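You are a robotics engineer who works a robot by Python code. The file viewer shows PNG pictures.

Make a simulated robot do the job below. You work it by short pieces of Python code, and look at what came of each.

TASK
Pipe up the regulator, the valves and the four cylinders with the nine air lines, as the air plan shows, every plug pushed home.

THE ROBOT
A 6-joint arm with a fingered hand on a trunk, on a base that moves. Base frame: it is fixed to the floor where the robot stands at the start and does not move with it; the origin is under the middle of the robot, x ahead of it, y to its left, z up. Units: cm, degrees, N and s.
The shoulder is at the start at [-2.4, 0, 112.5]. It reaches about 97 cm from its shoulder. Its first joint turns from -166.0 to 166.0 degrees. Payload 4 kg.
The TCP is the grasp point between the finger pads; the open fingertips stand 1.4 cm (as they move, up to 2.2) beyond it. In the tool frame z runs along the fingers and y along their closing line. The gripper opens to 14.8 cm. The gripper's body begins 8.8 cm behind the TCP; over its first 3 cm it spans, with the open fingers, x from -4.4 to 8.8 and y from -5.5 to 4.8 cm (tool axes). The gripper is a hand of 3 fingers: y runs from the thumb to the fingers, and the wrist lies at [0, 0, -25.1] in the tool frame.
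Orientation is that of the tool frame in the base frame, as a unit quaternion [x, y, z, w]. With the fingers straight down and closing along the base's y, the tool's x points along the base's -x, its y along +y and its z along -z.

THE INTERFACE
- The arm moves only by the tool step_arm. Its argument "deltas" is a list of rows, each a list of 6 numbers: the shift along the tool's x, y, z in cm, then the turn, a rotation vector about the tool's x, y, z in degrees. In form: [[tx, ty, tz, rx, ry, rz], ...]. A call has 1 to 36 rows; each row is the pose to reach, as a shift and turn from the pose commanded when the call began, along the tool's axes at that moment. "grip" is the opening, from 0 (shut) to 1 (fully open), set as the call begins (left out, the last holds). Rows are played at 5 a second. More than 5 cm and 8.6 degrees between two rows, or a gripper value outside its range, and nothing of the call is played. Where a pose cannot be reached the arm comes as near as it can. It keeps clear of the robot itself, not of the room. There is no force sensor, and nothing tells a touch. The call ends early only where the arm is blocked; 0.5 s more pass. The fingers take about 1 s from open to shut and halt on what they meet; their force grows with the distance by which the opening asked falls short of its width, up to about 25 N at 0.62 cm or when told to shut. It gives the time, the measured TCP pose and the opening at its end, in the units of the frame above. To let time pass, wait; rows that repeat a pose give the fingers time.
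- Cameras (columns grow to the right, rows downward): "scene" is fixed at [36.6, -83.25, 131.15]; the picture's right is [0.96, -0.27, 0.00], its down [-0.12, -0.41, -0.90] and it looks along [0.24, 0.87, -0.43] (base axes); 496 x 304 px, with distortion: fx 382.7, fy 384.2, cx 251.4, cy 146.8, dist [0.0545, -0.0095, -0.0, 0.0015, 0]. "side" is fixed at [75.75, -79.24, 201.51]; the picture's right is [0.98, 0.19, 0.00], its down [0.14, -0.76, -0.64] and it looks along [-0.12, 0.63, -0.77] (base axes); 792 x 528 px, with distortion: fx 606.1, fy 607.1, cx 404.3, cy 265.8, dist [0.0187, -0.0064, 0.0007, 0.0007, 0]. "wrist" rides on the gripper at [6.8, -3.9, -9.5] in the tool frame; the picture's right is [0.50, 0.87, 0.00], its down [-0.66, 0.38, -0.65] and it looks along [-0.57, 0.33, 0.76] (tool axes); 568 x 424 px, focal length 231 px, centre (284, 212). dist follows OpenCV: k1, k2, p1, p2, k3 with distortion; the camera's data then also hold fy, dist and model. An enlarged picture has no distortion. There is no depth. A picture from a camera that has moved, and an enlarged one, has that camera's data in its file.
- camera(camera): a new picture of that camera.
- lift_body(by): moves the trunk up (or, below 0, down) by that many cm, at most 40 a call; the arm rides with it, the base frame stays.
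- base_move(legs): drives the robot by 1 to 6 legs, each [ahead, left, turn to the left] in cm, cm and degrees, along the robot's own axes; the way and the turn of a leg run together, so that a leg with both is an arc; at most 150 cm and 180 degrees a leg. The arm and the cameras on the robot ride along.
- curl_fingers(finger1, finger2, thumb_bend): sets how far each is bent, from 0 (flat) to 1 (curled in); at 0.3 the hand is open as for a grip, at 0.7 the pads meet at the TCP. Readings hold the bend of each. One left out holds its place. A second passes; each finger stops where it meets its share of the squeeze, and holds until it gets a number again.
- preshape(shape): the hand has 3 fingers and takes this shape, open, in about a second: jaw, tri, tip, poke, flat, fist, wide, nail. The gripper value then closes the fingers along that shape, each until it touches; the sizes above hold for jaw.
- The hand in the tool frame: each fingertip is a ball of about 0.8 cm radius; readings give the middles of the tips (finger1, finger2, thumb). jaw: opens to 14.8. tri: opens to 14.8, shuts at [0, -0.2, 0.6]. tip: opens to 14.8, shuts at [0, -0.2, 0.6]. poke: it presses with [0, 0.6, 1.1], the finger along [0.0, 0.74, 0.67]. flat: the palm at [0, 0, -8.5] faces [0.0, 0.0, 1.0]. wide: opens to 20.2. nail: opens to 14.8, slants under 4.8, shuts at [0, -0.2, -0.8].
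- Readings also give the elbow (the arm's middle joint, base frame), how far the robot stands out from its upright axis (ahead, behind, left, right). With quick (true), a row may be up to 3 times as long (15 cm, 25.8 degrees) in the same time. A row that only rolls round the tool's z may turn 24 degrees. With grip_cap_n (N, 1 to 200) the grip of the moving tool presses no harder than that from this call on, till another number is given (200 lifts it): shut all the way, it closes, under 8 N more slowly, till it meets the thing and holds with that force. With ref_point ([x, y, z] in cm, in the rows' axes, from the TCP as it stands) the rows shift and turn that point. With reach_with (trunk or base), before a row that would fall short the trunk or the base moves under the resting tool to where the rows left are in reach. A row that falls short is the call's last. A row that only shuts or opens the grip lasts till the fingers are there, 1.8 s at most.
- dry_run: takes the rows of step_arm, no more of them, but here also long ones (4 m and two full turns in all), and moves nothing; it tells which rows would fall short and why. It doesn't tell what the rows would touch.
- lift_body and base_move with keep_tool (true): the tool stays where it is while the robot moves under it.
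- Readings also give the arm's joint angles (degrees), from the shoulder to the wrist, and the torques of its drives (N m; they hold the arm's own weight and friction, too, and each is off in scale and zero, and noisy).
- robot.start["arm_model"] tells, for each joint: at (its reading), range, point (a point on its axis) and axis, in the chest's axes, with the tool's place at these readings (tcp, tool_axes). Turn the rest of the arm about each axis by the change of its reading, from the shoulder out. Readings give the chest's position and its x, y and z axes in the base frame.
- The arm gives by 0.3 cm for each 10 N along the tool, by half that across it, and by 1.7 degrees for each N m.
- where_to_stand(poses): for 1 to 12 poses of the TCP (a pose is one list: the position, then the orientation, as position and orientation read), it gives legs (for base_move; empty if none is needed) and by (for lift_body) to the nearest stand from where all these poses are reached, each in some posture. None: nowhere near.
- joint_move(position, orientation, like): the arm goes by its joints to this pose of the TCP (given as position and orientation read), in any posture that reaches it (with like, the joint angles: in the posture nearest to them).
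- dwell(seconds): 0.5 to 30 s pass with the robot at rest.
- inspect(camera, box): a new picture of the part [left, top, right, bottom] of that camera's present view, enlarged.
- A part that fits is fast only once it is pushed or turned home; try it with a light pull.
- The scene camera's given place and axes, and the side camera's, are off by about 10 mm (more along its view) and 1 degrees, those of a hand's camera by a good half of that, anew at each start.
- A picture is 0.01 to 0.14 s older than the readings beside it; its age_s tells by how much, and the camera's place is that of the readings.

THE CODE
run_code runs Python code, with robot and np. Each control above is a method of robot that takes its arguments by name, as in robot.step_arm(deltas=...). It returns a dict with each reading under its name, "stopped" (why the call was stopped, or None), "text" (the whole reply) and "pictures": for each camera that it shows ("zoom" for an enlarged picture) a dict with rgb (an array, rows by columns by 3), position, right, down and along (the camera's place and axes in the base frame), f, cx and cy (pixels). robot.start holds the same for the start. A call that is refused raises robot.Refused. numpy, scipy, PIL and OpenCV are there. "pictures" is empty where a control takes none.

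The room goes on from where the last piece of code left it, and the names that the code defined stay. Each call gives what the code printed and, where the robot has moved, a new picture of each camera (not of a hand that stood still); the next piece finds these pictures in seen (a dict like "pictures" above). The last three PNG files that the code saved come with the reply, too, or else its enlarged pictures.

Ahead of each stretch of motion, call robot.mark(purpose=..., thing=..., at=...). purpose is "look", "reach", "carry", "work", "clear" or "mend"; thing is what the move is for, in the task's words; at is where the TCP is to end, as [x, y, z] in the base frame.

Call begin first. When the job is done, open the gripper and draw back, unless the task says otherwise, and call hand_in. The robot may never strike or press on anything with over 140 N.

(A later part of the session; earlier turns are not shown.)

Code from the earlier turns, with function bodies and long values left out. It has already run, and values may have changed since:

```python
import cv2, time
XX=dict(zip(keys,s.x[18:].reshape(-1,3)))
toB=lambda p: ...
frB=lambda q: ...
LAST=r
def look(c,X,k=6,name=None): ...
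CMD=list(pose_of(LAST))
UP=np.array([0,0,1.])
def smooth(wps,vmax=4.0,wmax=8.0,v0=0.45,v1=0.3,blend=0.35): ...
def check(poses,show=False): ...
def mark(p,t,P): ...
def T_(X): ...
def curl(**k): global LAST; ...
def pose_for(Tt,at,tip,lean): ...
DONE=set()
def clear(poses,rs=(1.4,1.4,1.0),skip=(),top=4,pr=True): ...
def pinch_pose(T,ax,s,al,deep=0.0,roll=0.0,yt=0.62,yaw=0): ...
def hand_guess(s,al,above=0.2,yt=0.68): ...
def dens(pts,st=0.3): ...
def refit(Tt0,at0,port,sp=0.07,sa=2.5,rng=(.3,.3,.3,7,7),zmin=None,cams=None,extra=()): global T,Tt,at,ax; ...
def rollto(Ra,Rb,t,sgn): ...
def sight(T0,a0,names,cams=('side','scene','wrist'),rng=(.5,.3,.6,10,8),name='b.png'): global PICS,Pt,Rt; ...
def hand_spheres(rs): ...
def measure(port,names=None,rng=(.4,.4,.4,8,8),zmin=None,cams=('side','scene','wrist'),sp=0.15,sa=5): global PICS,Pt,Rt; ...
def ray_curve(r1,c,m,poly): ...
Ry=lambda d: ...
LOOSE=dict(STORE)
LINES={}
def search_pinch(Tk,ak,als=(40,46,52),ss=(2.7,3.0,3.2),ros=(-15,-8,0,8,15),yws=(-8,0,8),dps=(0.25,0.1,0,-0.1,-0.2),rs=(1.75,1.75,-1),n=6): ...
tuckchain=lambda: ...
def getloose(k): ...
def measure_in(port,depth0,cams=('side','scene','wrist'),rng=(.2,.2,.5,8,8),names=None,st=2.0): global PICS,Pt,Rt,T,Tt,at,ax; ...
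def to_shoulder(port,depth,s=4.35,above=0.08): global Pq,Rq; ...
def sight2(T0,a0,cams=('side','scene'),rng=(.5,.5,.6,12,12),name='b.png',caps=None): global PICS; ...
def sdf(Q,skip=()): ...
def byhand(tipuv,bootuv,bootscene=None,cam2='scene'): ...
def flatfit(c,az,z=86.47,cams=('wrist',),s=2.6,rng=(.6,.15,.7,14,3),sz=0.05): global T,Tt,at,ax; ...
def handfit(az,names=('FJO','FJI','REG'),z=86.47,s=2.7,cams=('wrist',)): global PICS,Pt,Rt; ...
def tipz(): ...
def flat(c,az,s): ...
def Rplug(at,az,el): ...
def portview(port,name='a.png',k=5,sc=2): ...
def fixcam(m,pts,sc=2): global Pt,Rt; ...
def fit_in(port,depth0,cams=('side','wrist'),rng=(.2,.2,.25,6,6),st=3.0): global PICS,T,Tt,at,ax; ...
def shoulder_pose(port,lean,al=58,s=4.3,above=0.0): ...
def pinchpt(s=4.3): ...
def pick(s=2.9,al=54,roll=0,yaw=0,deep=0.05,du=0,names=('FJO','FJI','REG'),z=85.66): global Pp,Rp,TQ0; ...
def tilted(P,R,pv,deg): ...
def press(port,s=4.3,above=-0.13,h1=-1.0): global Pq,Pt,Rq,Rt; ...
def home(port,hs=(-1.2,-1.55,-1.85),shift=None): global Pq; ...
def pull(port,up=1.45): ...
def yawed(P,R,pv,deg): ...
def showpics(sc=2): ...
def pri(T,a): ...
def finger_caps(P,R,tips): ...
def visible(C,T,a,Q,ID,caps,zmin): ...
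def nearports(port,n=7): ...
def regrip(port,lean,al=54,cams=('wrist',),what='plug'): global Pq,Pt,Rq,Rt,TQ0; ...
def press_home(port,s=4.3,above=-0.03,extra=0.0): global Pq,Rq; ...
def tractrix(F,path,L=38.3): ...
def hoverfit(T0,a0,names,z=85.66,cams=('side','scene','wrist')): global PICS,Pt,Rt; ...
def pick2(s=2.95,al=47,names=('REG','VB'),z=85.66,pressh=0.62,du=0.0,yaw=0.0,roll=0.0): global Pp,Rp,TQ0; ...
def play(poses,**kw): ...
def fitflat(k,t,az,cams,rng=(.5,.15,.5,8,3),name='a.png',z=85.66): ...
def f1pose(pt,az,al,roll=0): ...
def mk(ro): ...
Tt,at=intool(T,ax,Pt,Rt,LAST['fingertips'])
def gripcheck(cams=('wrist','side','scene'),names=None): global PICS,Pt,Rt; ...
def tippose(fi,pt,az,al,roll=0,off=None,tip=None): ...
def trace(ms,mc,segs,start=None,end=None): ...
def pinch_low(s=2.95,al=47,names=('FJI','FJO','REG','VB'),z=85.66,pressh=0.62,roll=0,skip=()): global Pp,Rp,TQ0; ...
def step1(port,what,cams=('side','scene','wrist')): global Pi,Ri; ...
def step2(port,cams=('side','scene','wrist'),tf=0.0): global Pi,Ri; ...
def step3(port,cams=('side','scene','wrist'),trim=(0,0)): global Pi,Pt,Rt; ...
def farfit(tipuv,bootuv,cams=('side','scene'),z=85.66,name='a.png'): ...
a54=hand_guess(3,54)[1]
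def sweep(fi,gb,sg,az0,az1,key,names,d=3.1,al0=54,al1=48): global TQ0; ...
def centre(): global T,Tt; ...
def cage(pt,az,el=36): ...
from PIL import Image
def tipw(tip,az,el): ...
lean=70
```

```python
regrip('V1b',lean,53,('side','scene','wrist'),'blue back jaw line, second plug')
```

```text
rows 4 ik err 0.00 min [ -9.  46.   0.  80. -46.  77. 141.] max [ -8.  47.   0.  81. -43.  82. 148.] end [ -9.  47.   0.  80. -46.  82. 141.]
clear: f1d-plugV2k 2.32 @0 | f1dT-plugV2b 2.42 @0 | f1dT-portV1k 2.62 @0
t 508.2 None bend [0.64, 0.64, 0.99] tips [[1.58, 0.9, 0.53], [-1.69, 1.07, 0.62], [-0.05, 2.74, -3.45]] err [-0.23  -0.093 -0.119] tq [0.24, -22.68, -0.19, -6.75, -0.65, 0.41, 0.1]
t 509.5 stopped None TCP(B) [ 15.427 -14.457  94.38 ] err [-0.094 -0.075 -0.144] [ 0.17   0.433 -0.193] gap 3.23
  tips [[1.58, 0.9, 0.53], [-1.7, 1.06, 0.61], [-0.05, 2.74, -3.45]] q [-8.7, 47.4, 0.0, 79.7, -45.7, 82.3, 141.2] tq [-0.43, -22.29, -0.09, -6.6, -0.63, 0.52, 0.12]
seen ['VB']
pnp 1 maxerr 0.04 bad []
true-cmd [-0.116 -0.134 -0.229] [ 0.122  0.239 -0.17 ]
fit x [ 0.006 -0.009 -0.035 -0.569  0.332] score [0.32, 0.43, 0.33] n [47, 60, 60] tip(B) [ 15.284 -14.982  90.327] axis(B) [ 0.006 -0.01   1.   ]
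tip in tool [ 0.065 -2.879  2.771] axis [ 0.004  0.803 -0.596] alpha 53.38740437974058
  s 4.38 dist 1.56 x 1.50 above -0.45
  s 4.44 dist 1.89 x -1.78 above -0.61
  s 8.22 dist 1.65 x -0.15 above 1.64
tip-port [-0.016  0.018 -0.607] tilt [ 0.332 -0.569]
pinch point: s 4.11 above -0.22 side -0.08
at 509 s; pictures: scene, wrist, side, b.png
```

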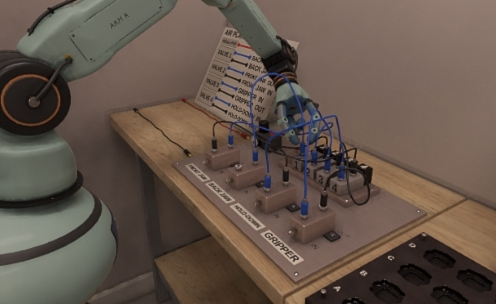

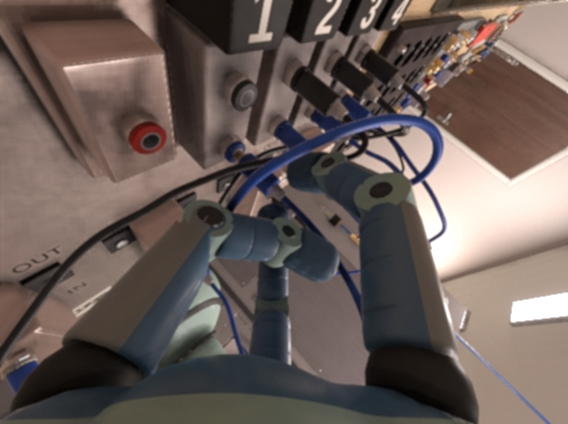

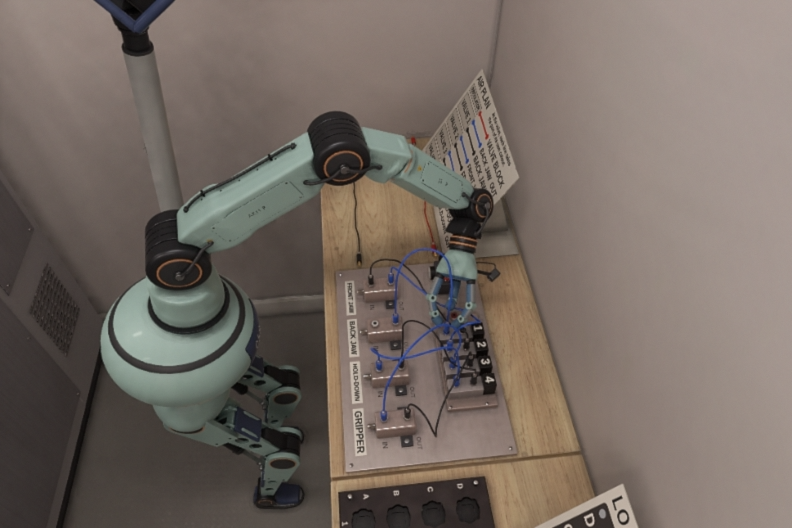

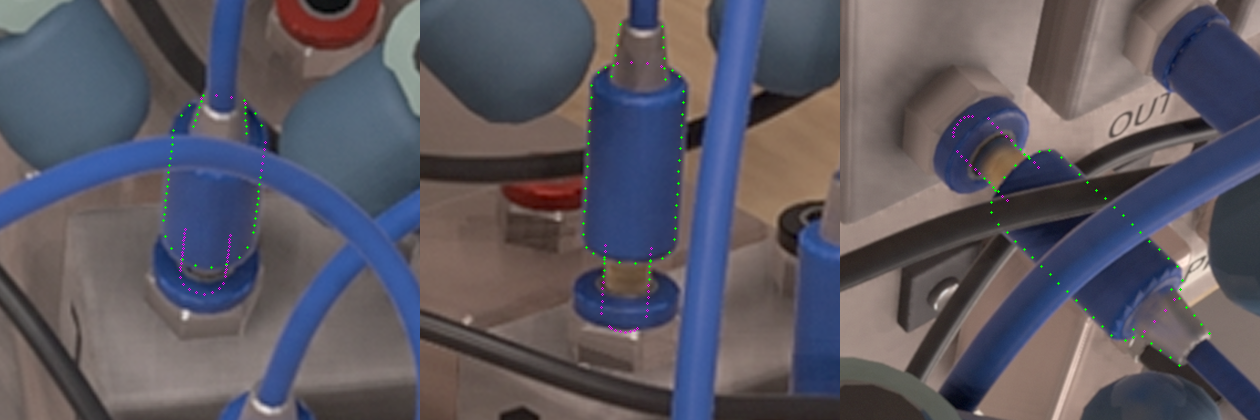

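```python
press_home('V1b',s=4.25,above=-0.16)
```

```text
t 510.1 stopped None TCP(B) [ 15.56  -14.331  94.63 ] err [-0.06   0.023 -0.038] [-0.041  0.288 -0.092] gap 3.24
  tips [[1.58, 0.9, 0.53], [-1.7, 1.06, 0.61], [-0.05, 2.74, -3.45]] q [-8.7, 47.3, 0.0, 79.4, -45.7, 82.5, 140.9] tq [0.16, -22.98, -0.04, -6.75, -0.66, 0.46, 0.11]
t 511.2 None bend [0.71, 0.71, 1.0] tips [[0.76, 0.2, 0.19], [-0.7, 0.19, 0.34], [-0.06, 2.75, -3.75]] err [-0.044  0.008  0.082] tq [-1.51, -20.93, -0.26, -6.18, -0.07, -0.25, 0.13]
t 512.8 stopped None TCP(B) [ 15.347 -14.412  93.43 ] err [-0.267 -0.075  0.525] [-0.43   0.256 -0.142] gap 2.89
  tips [[0.7, 0.65, 0.28], [-0.83, 0.7, 0.3], [-0.04, 2.77, -3.5]] q [-8.8, 48.8, 0.0, 78.9, -46.0, 82.1, 141.8] tq [-0.92, -14.44, -0.13, -3.88, 1.59, -2.38, 0.05]
F [-0.521 -1.031 17.162]
at 513 s; pictures: scene, wrist, side, a.png
```

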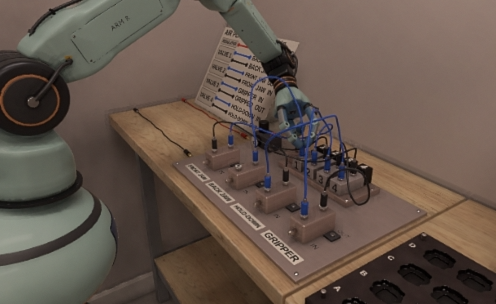

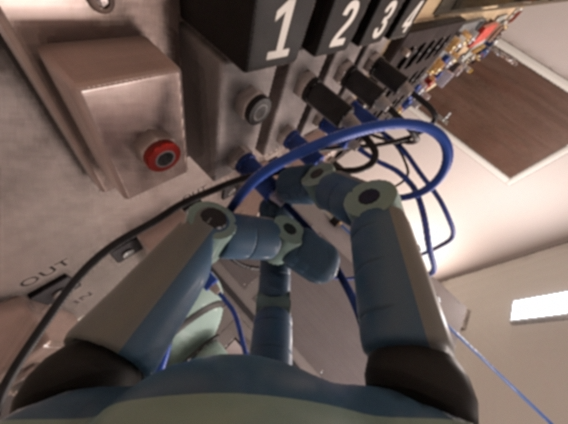

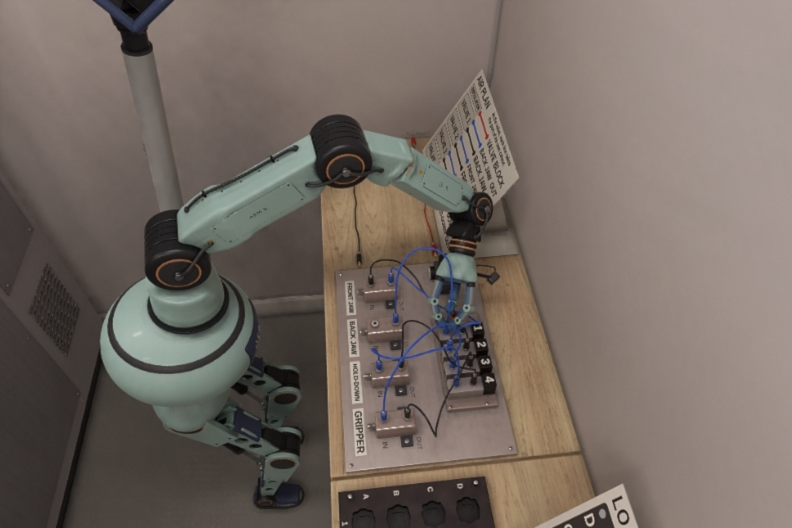

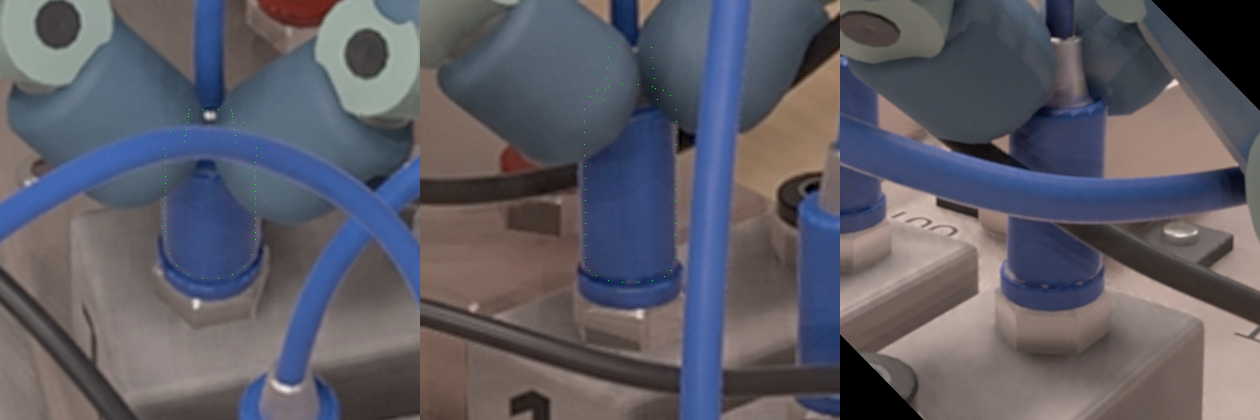

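```python
pull('V1b',1.45)
X=frB([9,-8,99]);ms=look('side',X,3.5);mc=look('scene',X,2.4)
for m,n in((ms,'a.png'),(mc,'c.png')):
    Image.fromarray(cv2.resize((255*(m['rgb']/255.)**0.8).astype('u1'),None,fx=2,fy=2,interpolation=cv2.INTER_CUBIC)).save(n)
```

```text
t 513.9 stopped None TCP(B) [ 15.342 -14.599  94.14 ] err [-0.187 -0.027 -0.215] [ 0.008  0.433 -0.041] gap 3.2
  tips [[0.76, 0.09, 0.22], [-0.79, 0.01, 0.23], [-0.04, 2.77, -3.5]] q [-8.5, 47.5, 0.0, 79.9, -45.9, 82.0, 141.3] tq [-1.89, -24.82, -0.1, -7.89, -0.76, 0.85, 0.12]
F [-0.81  -3.097 -4.198]
at 514 s; pictures: scene, wrist, side, b.png, a.png, c.png
```

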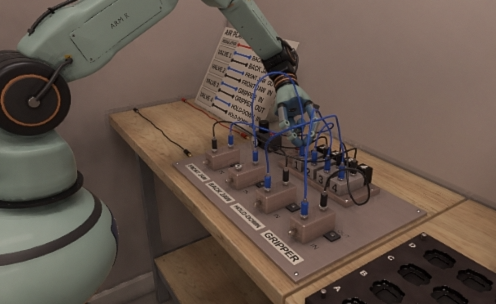

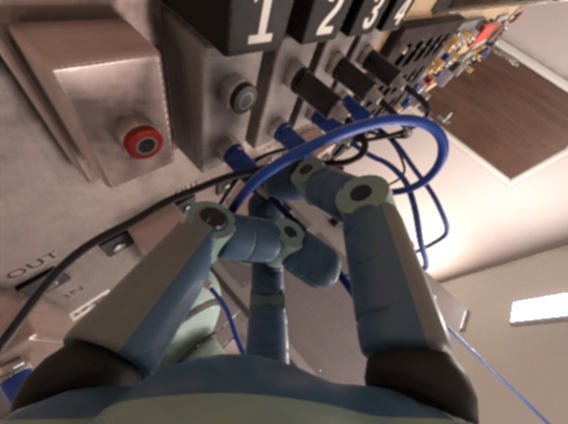

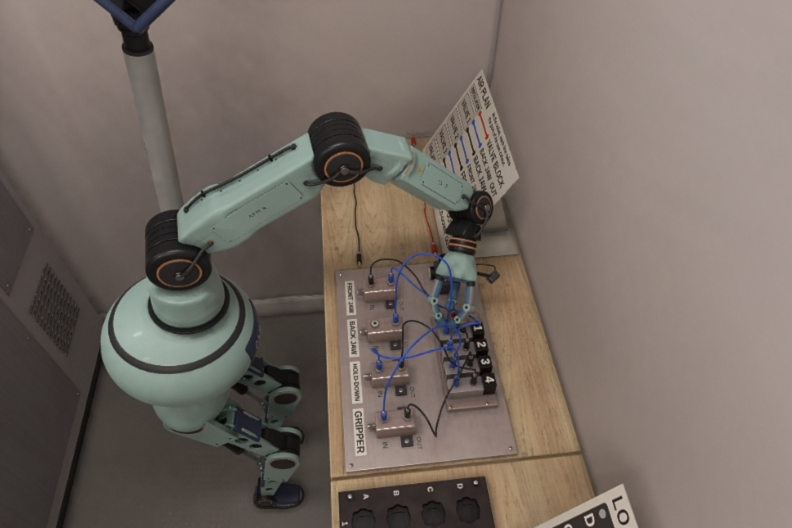

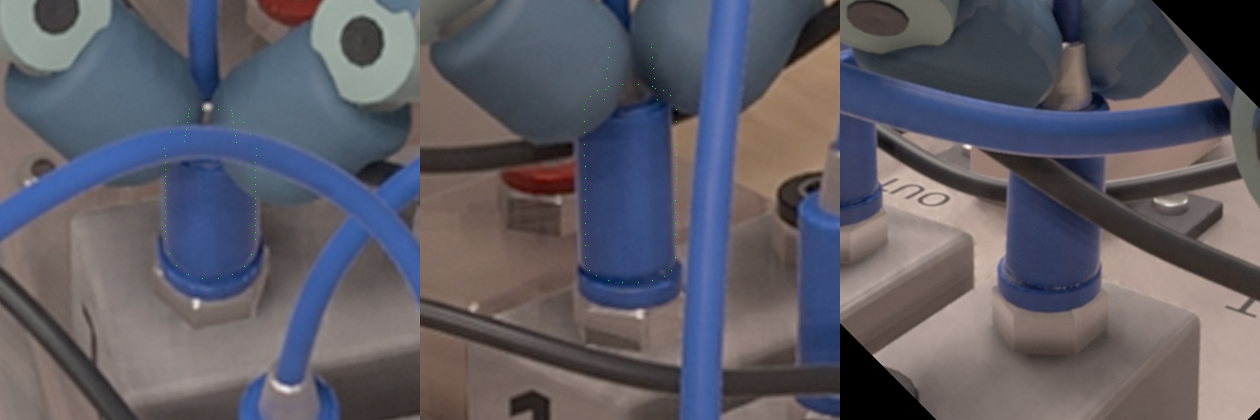

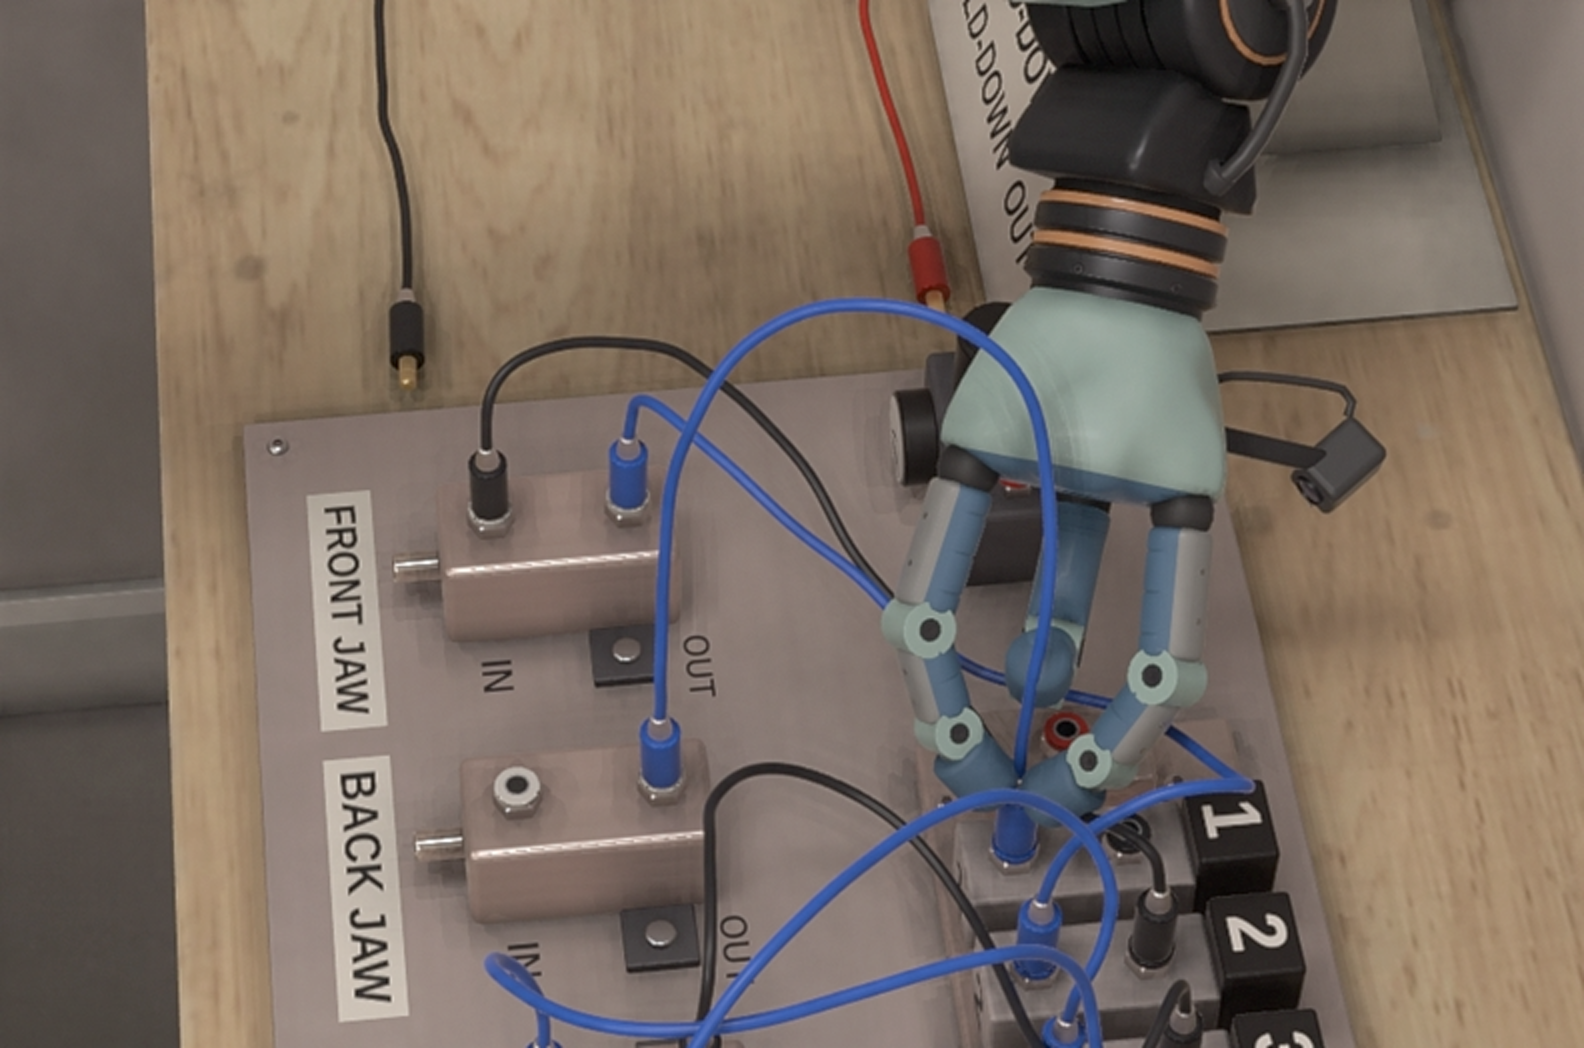

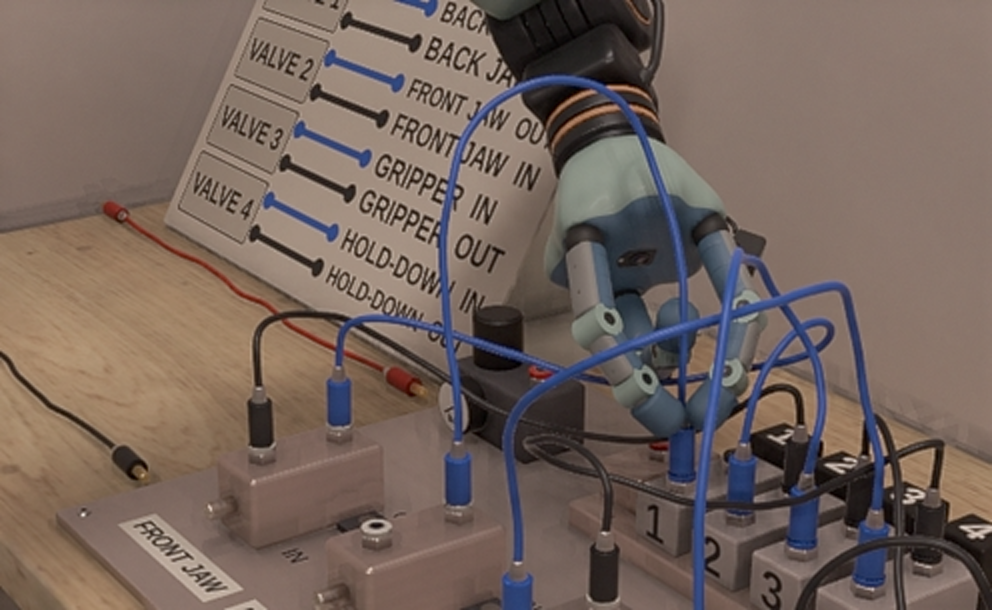

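```python
DONE.add('V1b')
segs=[([(662,600),(668,490),(715,385),(790,320)],[(457,430),(447,320),(444,220),(455,150),(490,105),(530,82),(560,76)]),
      ([(860,303),(950,323)],[(510,90),(560,76),(600,86),(630,115)]),
      ([(1020,385),(1047,480),(1048,580),(1035,690)],[(610,95),(640,130),(665,190),(680,260),(684,330),(683,400)])]
segs=[([(x/2,y/2) for x,y in sp],poly) for sp,poly in segs]
pts=trace(ms,mc,segs)
LINES['b4']=dens(np.array([[4.6,-11.2,94]]+[list(p) for p in pts]+[[15.3,-15,94.1]]))
Tk,ak=getloose('k2');Pf,Rf=pinch_pose(Tk,ak,2.9,47,0,0,0.65,0);Ph=Pf+2.2*UP
W1=(CMD[0]-3*CMD[1][:,2]+0.5*UP,CMD[1])
wps=[W1,(frB([16.5,-4,102]),Rplug(a54,-98,68)),(frB([10,7,103.5]),Rplug(a54,-15,38)),(frB([1,11.5,97.5]),Rplug(a54,62,15)),(Ph+3*UP,Rplug(a54,84,0)),(Ph,Rf)]
ps=smooth(wps,vmax=4,wmax=8);ok=check(ps);o=clear(ps[3:],(1.8,1.8,-1),top=6)
```

```text
(331.0, 300.0) [  4.7 -10.3  98.7] 0.2
(334.0, 245.0) [  5.   -9.5 103.1] 0.2
(357.5, 192.5) [  6.3 -10.7 109.3] 0.0
(395.0, 160.0) [  9.5  -2.9 102.5] 0.2
(430.0, 151.5) [ 10.7  -8.5 109.7] 0.1
(475.0, 161.5) [ 13.2  -9.3 109.5] 0.2
(510.0, 192.5) [ 15.2 -10.3 107.7] 0.2
(523.5, 240.0) [ 15.9 -11.7 104.9] 0.2
(524.0, 290.0) [ 15.9 -13.2 102. ] 0.3
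(517.5, 345.0) [ 15.6 -14.3  98. ] 0.2
rows 31 ik err 0.00 min [-44.  15.   0.  78. -45.  52. -21.] max [-10.  47.   0. 108.  -4.  84. 140.] end [-44.  41.   0. 105. -35.  69. -17.]
clear: f1dT-loosek2 1.10 @27 | f1dT-table 1.76 @27 | f2m-lineb4 1.77 @4 | f2dT-board 3.89 @27 | f2dT-linek3 4.96 @17 | f2dT-lineb3 5.75 @0
at 514 s; pictures: none, as the robot has not moved
```

```python
pts.pop(3);LINES['b4']=dens(np.array([[4.6,-11.2,94]]+[list(p) for p in pts]+[[15.3,-15,94.1]]))
o=clear(ps[3:],(1.8,1.8,-1),top=4);assert ok and o[0][1][0]>0.5
mark('clear','blue back jaw line, second plug',W1[0])
curl(finger1=0.652,finger2=0.652)
mark('reach','black back jaw line, first plug',Pf)
play(ps)
hoverfit(Tk,ak,['S1','L1','L2','L3','L4','BJI','REG'])
```

```text
clear: f1dT-loosek2 1.10 @27 | f1dT-table 1.76 @27 | f2dT-board 3.89 @27 | thdT-lineb4 4.48 @0
t 515.5 None bend [0.65, 0.65, 1.0] tips [[1.55, 0.81, 0.47], [-1.49, 0.88, 0.61], [0.01, 2.65, -3.73]] err [-0.273  0.136  0.085] tq [0.21, -22.74, -0.32, -6.87, -0.59, 0.46, 0.14]
t 522.2 stopped None TCP(B) [-2.45  12.453 88.62 ] err [-0.246  0.009 -0.063] [0.223 0.11  0.179] gap 3.2
  tips [[1.5, 0.95, 0.53], [-1.49, 0.88, 0.61], [-0.04, 2.67, -3.47]] q [-43.6, 40.9, 0.0, 105.4, -35.3, 68.2, -17.0] tq [-0.77, -18.69, -0.18, -4.62, -0.28, 0.61, 0.05]
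seen ['BJI', 'REG']
pnp 2 maxerr 0.08 bad []
true-cmd [-0.104 -0.058 -0.069] [0.269 0.224 0.126]
fit x [-0.057 -0.023 -0.023 -0.499  0.579] score [0.48, 0.53, 0.36] n [78, 74, 55] tip(B) [-2.388  9.643 85.625] axis(B) [0.04  0.999 0.01 ]
tip in tool [-0.061  0.031  4.056] axis [ 0.007  0.725 -0.689] alpha 46.4342371794945
  s 3.11 dist 2.46 x 1.54 above 1.92
  s 2.98 dist 2.40 x -1.45 above 1.91
  s 7.10 dist 3.63 x -0.03 above 3.63
az 87.70425572553756
[87.59 87.57]
at 522 s; pictures: scene, wrist, side, b.png
```

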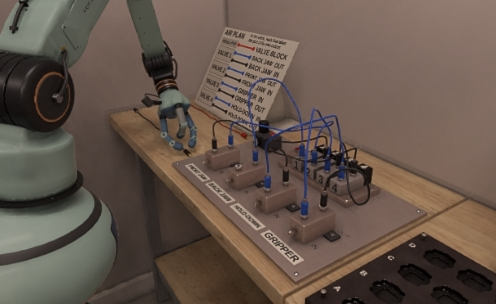

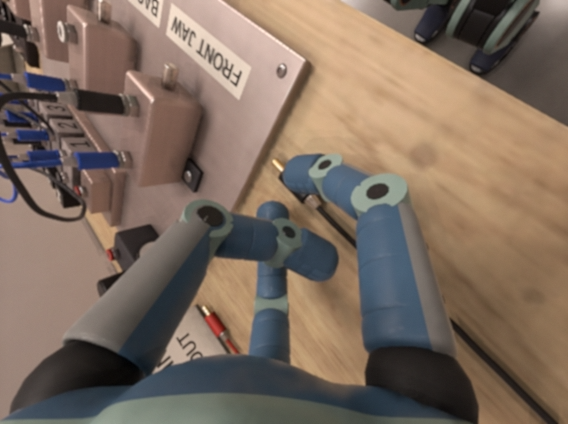

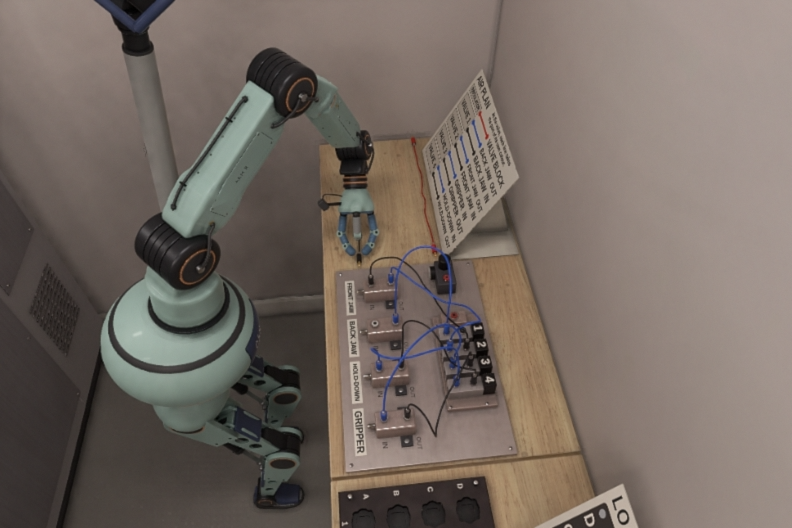

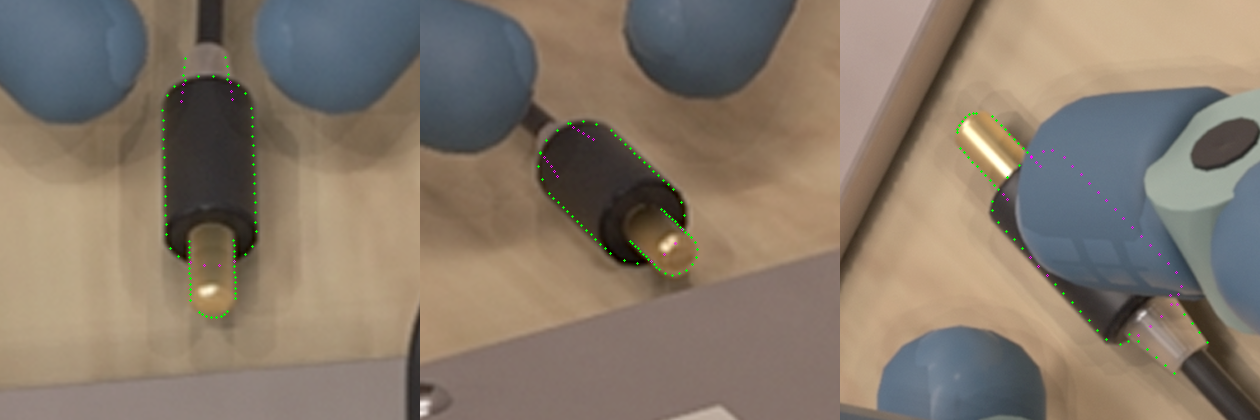

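```python
LOOSE.pop('k2')
pick2(s=2.9,al=47,names=('S1','BJI','REG','L1','L2'))
for lean in (-110,-120,-130,-140,-150):
    P,R=pose_for(Tt,at,XX['BJI']-0.55*UP,lean);print('lean',lean)
    clear([(P,R)],(1.5,1.5,-1),top=5,skip=('portBJI',))
    Ts,as_=hand_guess(4.3,53,-0.13);P,R=pose_for(Ts,as_,XX['BJI']-1.2*UP,lean)
    check(smooth([(frB([0,0,104]),Rplug(at,(87+lean+180)/2,45)),(P,R)]));clear([(P,R)],(1.5,1.5,-1),top=5,skip=('portBJI',))
```

```text
t 523.7 stopped None TCP(B) [-2.426 12.498 86.76 ] err [-0.254  0.019  0.4  ] [-0.172  0.144  0.3  ] gap 3.31
  tips [[1.4, 0.54, 0.6], [-1.42, 0.74, 0.58], [-0.04, 2.67, -3.47]] q [-43.6, 43.4, 0.0, 104.8, -36.1, 66.7, -16.0] tq [-1.02, -14.71, -0.11, -3.6, 0.29, -1.77, 0.09]
F [-0.05 -0.76 13.38] [85.96 85.83]
t 524.7 None bend [0.69, 0.69, 1.0] tips [[1.04, 0.15, 0.42], [-1.19, 0.25, 0.5], [-0.02, 2.69, -3.78]] err [-0.208 -0.036  0.01 ] tq [-1.18, -19.03, -0.38, -4.65, -0.15, 0.2, 0.05]
F [ 0.118 -1.137  1.183] [85.96 85.83]
seen []
true-cmd [-0.137 -0.092 -0.173] [-0.045  0.122  0.123]
fit x [-0.019 -0.004  0.082 -0.317  0.503] score [0.41] n [55] tip(B) [-2.438  9.523 85.645] axis(B) [0.035 0.999 0.009]
tip in tool [ 0.018 -1.725  2.353] axis [ 0.003  0.725 -0.689] alpha 46.447937167914525
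  s 2.69 dist 1.02 x 1.01 above 0.11
  s 2.70 dist 1.22 x -1.22 above -0.02
  s 7.43 dist 1.40 x -0.06 above 1.40
az 88.02096271067525
lean -110
clear: wrist-16-lineb2 0.56 @0 | f2d-plugBJO 1.06 @0 | f2d-lineb4 1.13 @0 | f2m-linek1 2.06 @0 | f2dT-BJ 2.66 @0
rows 15 ik err 0.00 min [ -41.    1.    0.  108.  -36.   42. -163.] max [ 41.  39.   0. 132.  62.  65. -17.] end [  41.   30.    0.  126.   62.   65. -163.]
clear: wrist-16-lineb2 -0.30 @0 | f2d-plugBJO 1.39 @0 | f2d-lineb4 1.44 @0 | f2m-linek1 2.21 @0 | palm-plugHDI 2.49 @0
lean -120
clear: f2d-plugBJO 1.46 @0 | f2d-lineb4 1.53 @0 | wrist-12-lineb2 1.96 @0 | f2m-linek1 2.32 @0 | f2dT-BJ 2.66 @0
rows 15 ik err 0.00 min [ -41.   -0.    0.  108.  -36.   39. -166.] max [ 42.  39.   0. 136.  71.  63. -17.] end [  42.   28.    0.  132.   71.   62. -166.]
clear: wrist-12-lineb2 1.48 @0 | f2d-plugBJO 1.83 @0 | f2d-lineb4 1.88 @0 | f2m-linek1 2.57 @0 | f2dT-portBJO 3.30 @0
lean -130
clear: f2d-plugBJO 1.84 @0 | f2d-lineb4 1.98 @0 | f2dT-BJ 2.66 @0 | f2m-linek1 2.69 @0 | f2dT-portBJO 2.81 @0
rows 15 ik err 0.00 min [ -41.   -1.    0.  108.  -36.   35. -169.] max [ 43.  39.   0. 140.  82.  63. -17.] end [  43.   26.    0.  139.   82.   59. -169.]
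clear: f2dT-plugBJO 2.20 @0 | f2d-lineb4 2.31 @0 | f2m-linek1 2.98 @0 | wrist-12-lineb2 3.27 @0 | f1dT-BJ 3.31 @0
lean -140
clear: f2d-plugBJO 2.08 @0 | f2d-lineb4 2.40 @0 | f2dT-BJ 2.66 @0 | f2dT-portBJO 2.92 @0 | f2m-linek1 3.12 @0
rows 16 ik err 0.00 min [ -42.   -2.    0.  108.  -35.   31. -174.] max [ 43.  40.   0. 145.  94.  64. -16.] end [  43.   25.    0.  145.   94.   58. -174.]
clear: f2dT-plugBJO 2.36 @0 | f2d-lineb4 2.64 @0 | f1dT-BJ 3.31 @0 | f2m-linek1 3.39 @0 | f2dT-portBJO 3.49 @0
lean -150
clear: f2dT-plugBJO 2.30 @0 | f2dT-BJ 2.66 @0 | f2d-lineb4 2.72 @0 | f2dT-portBJO 3.06 @0 | f2m-linek1 3.52 @0
rows 16 ik err 0.00 min [ -41.   -3.    0.  108.  -35.   27. -178.] max [ 41.  40.   0. 151. 108.  64. -16.] end [  41.   23.    0.  151.  108.   58. -178.]
clear: f2dT-plugBJO 2.55 @0 | f2dT-lineb4 2.88 @0 | f1dT-BJ 3.31 @0 | f2dT-portBJO 3.63 @0 | f2d-linek1 3.80 @0
at 525 s; pictures: scene, wrist, side, b.png
```

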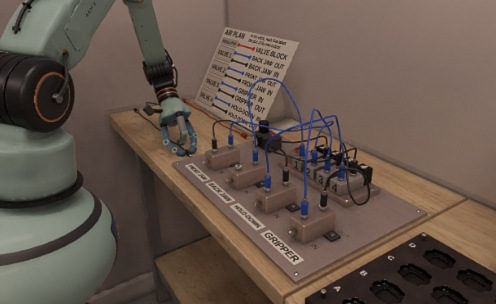

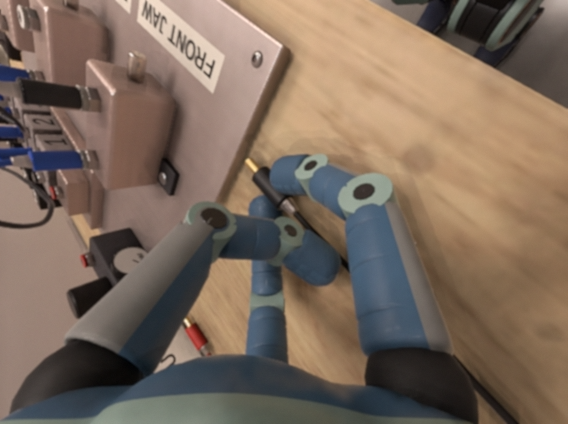

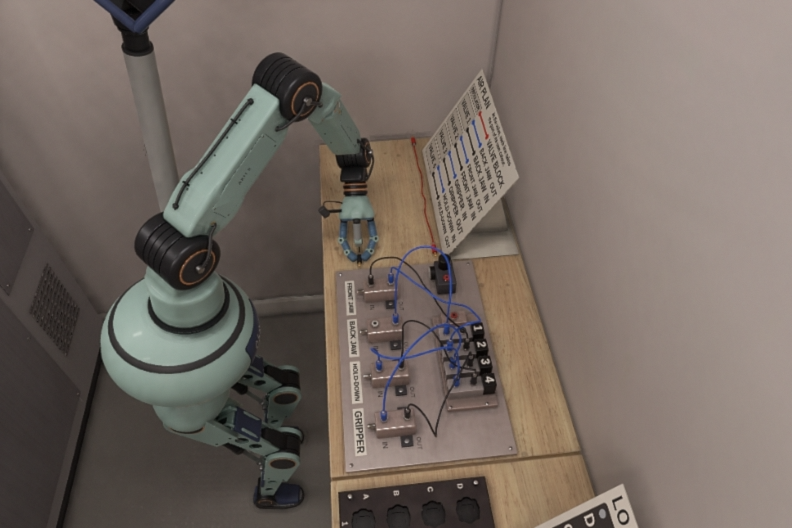

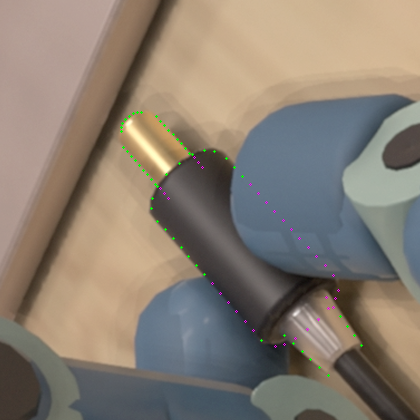

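```python
lean=-120
wps=[tipw([-2.4,9.6,88.2],88,3),tipw([-2.2,9.2,94],84,20),tipw([-1.8,5,99.5],76,45),tipw([-1.6,-2,100.5],68,65)]
ps=smooth(wps,vmax=3,wmax=6.5);ok=check(ps);o=clear(ps,(1.5,1.5,-1),top=4,skip=('table',))
print(min(np.linalg.norm(toB(p+r@Tt)-np.vstack([LINES['k3'],LINES['b3']]),axis=1).min() for p,r in ps))
assert ok and o[0][1][0]>0.1
mark('carry','black back jaw line, first plug to BACK JAW IN',pose_for(Tt,at,XX['BJI']+1.3*UP,lean)[0])
play(ps);gripcheck()
```

```text
rows 13 ik err 0.00 min [ -43.   -3.    0.  106.  -36.   40. -102.] max [ 10.  41.   0. 133.  34.  66. -17.] end [  10.   -3.    0.  133.   34.   43. -102.]
clear: f2dT-board 3.62 @0 | f2dT-linek3 3.92 @9 | f2dT-plugFJI 6.82 @10 | f2dT-lineb3 7.16 @10
3.6658340640202853
t 527.9 stopped None TCP(B) [ -1.294  -1.434 103.4  ] err [ 0.003 -0.115  0.079] [-0.121  0.001 -0.004] gap 3.46
  tips [[1.18, 0.33, 0.38], [-1.22, 0.5, 0.56], [-0.02, 2.69, -3.78]] q [9.6, -3.3, 0.0, 133.2, 33.4, 42.8, -101.9] tq [0.93, -8.49, -0.08, -6.75, 0.26, -0.12, 0.06]
seen ['BJI', 'V1k']
pnp 2 maxerr 0.20 bad []
true-cmd [ 0.08  -0.132  0.018] [-0.25   0.042  0.032]
fit x [ 0.124  0.227 -0.039  5.97  -0.607] score [0.39, 0.44, 0.43] n [56, 43, 52] tip(B) [ -1.29   -2.173 100.458] axis(B) [0.148 0.489 0.86 ]
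tip in tool [-0.207 -1.691  2.435] axis [ 0.049  0.785 -0.617] alpha 51.877552546941004
  s 2.92 dist 1.30 x 1.24 above 0.37
  s 2.83 dist 1.16 x -1.15 above 0.12
  s 7.29 dist 2.18 x -0.17 above 2.18
moved in hand [-0.225  0.034  0.082] 5.978507347657811  tip-port [-1.29  31.419  9.622] tilt [ 8.451 28.036]
at 528 s; pictures: scene, wrist, side, b.png
```

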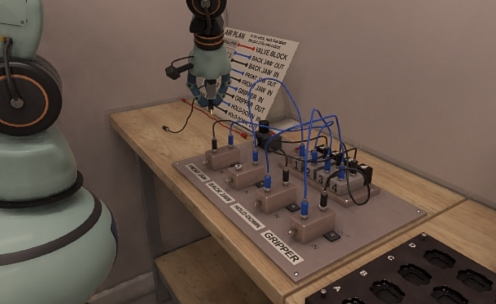

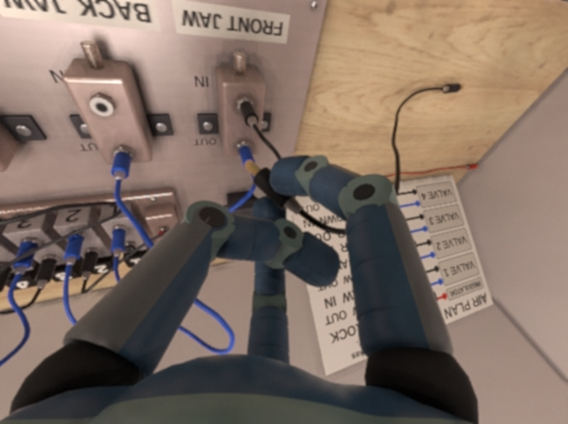

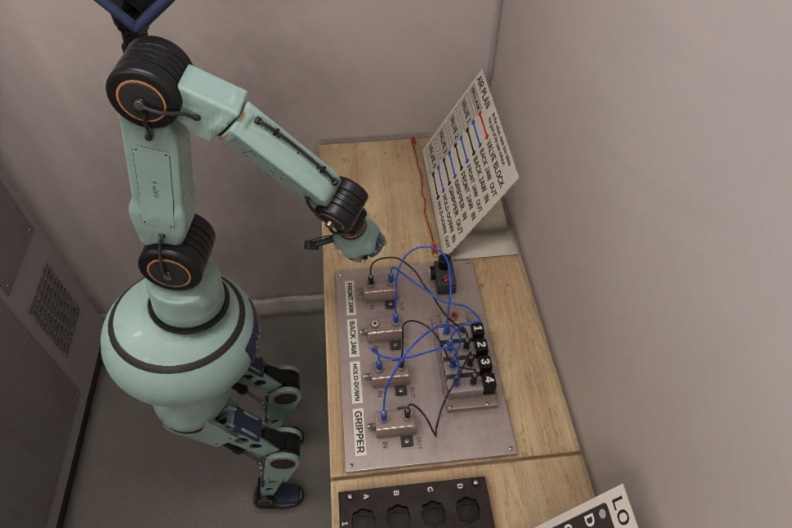

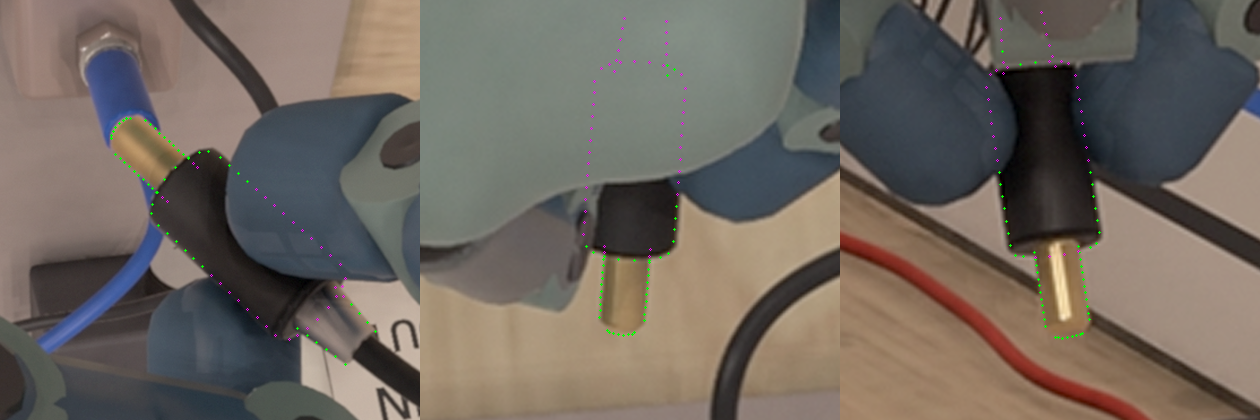

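```python
Ph,Rh=pose_for(Tt,at,XX['BJI']+1.3*UP,lean)
wps=[tipw([-0.8,-9.3,98.5],62,84),(Ph+2.2*UP,Rh),(Ph,Rh)]
ps=smooth(wps,vmax=3,wmax=6.5);ok=check(ps);o=clear(ps,(1.5,1.5,-1),top=4)
assert ok and o[0][1][0]>0.3
play(ps);TQ0=list(LAST['joint torques'])
measure('BJI',sp=.35,sa=10,rng=(.7,.7,.5,14,14));m=portview('BJI')
```

```text
rows 9 ik err 0.00 min [  13.   -3.    0.  133.   39.   44. -160.] max [  42.   26.    0.  136.   69.   62. -109.] end [  42.   26.    0.  133.   69.   61. -160.]
clear: f2m-lineb4 1.94 @3 | wrist-12-lineb2 2.10 @8 | f2d-plugBJO 2.28 @8 | f2m-linek1 3.01 @8
t 530.3 stopped None TCP(B) [ -0.741 -11.998  95.01 ] err [-0.222 -0.108  0.036] [-0.21   0.391  0.201] gap 3.47
  tips [[1.05, 0.19, 0.37], [-1.22, 0.5, 0.56], [-0.02, 2.69, -3.78]] q [42.3, 25.4, 0.0, 132.5, 69.0, 61.2, -159.0] tq [0.99, -15.15, -0.29, -3.59, 0.13, 0.6, 0.15]
seen ['BJI']
pnp 1 maxerr 0.03 bad []
true-cmd [-0.079 -0.122  0.025] [-0.184  0.305  0.22 ]
fit x [ 0.06   0.103 -0.058 -0.645 -0.614] score [0.44, 0, 0.35] n [10, 0, 54] tip(B) [  0.02  -11.246  92.094] axis(B) [-0.005 -0.008  1.   ]
tip in tool [-0.269 -1.657  2.566] axis [ 0.052  0.776 -0.629] alpha 51.01341935006435
  s 2.88 dist 1.29 x 1.17 above 0.54
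  s 2.89 dist 1.12 x -1.10 above 0.20
  s 7.38 dist 2.19 x -0.14 above 2.19
moved in hand [-0.062  0.034  0.131] 0.8902609561986418  tip-port [ 0.019 -0.056  1.261] tilt [-0.31 -0.46]
at 530 s; pictures: scene, wrist, side, b.png, a.png
```

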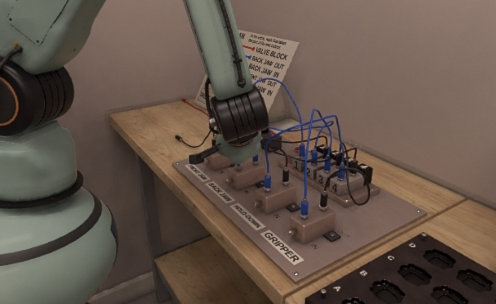

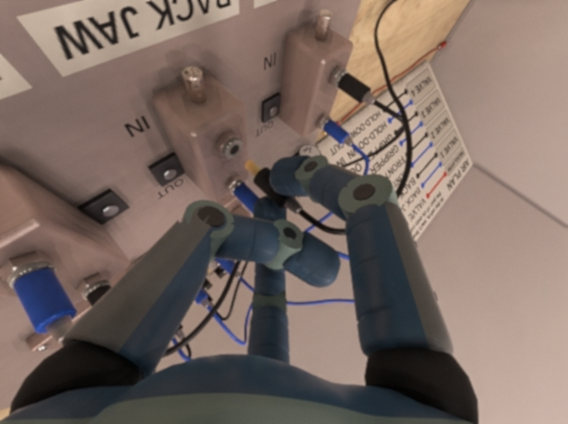

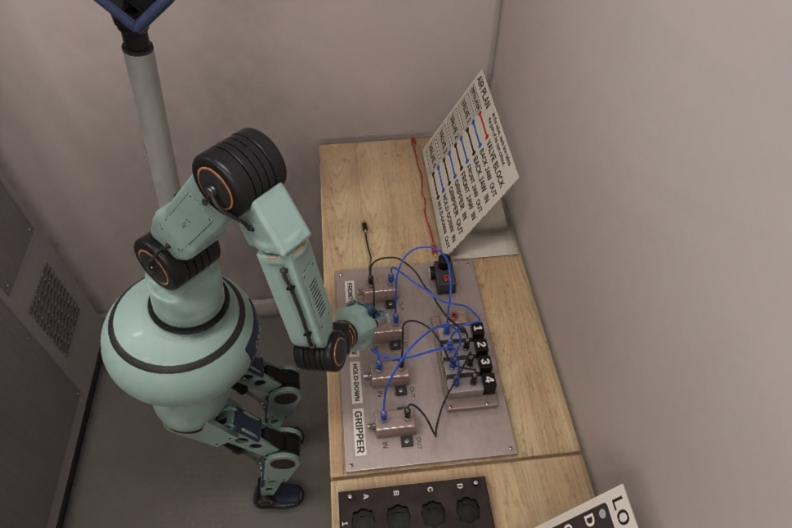

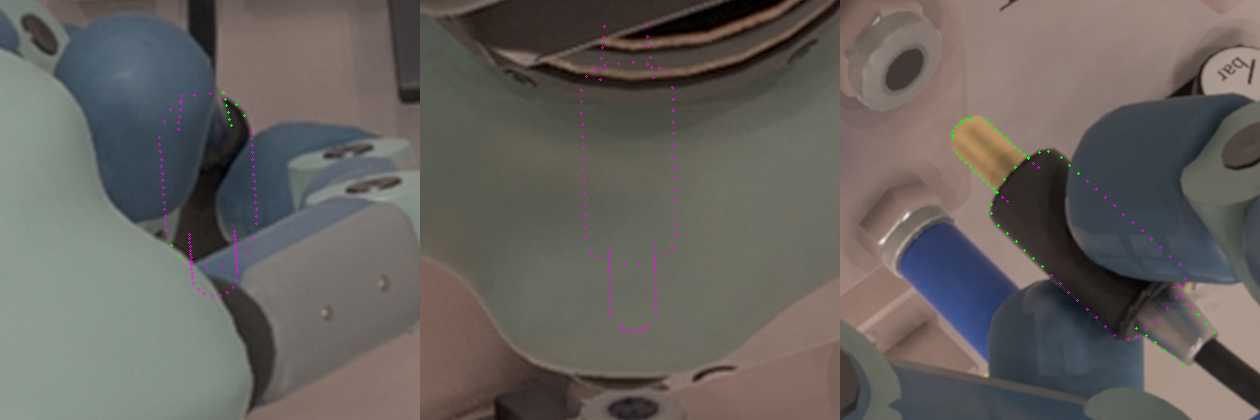

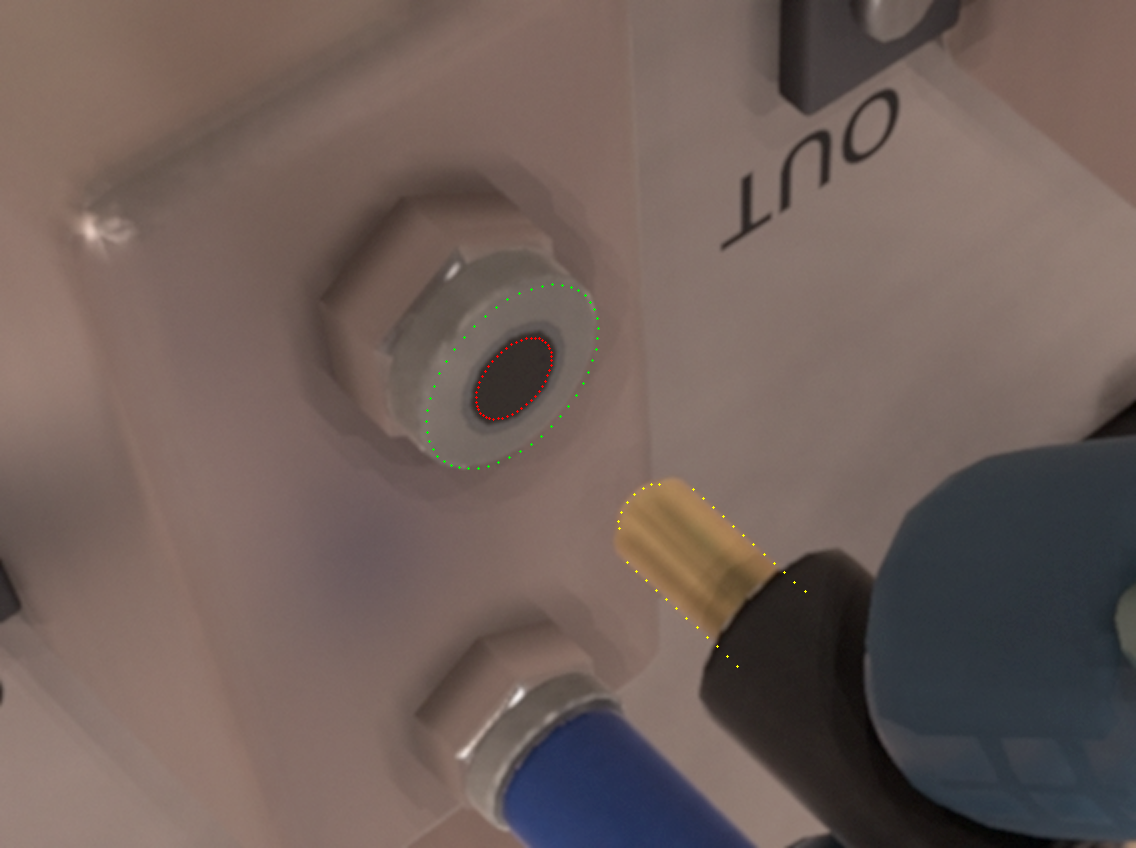

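```python
step1('BJI','black back jaw line, first plug into BACK JAW IN',cams=('side','wrist'))
```

```text
t 531.2 stopped None TCP(B) [ -0.694 -11.845  94.06 ] err [-0.172 -0.034  0.04 ] [-0.084  0.232 -0.051] gap 3.46
  tips [[1.05, 0.19, 0.37], [-1.22, 0.5, 0.56], [-0.02, 2.69, -3.78]] q [41.9, 26.7, 0.0, 132.6, 69.8, 60.1, -160.2] tq [1.6, -15.32, -0.27, -3.68, 0.11, 0.59, 0.14]
[ 0.795  1.137 -0.995]
seen ['BJI']
pnp 1 maxerr 0.06 bad []
true-cmd [-0.167 -0.129  0.067] [-0.11   0.389  0.199]
fit x [ 0.    -0.01  -0.001  0.666  1.374] score [0.37, 0.39] n [10, 54] tip(B) [ -0.13  -11.208  91.173] axis(B) [0.025 0.01  1.   ]
tip in tool [-0.244 -1.679  2.542] axis [ 0.038  0.79  -0.612] alpha 52.2764806963716
  s 2.85 dist 1.32 x 1.18 above 0.57
  s 2.90 dist 1.11 x -1.09 above 0.23
  s 7.33 dist 2.32 x -0.06 above 2.32
moved in hand [ 0.025 -0.022 -0.024] 1.5262578240037763  tip-port [-0.131 -0.018  0.34 ] tilt [1.456 0.594]
at 531 s; pictures: scene, wrist, side, b.png, a.png
```

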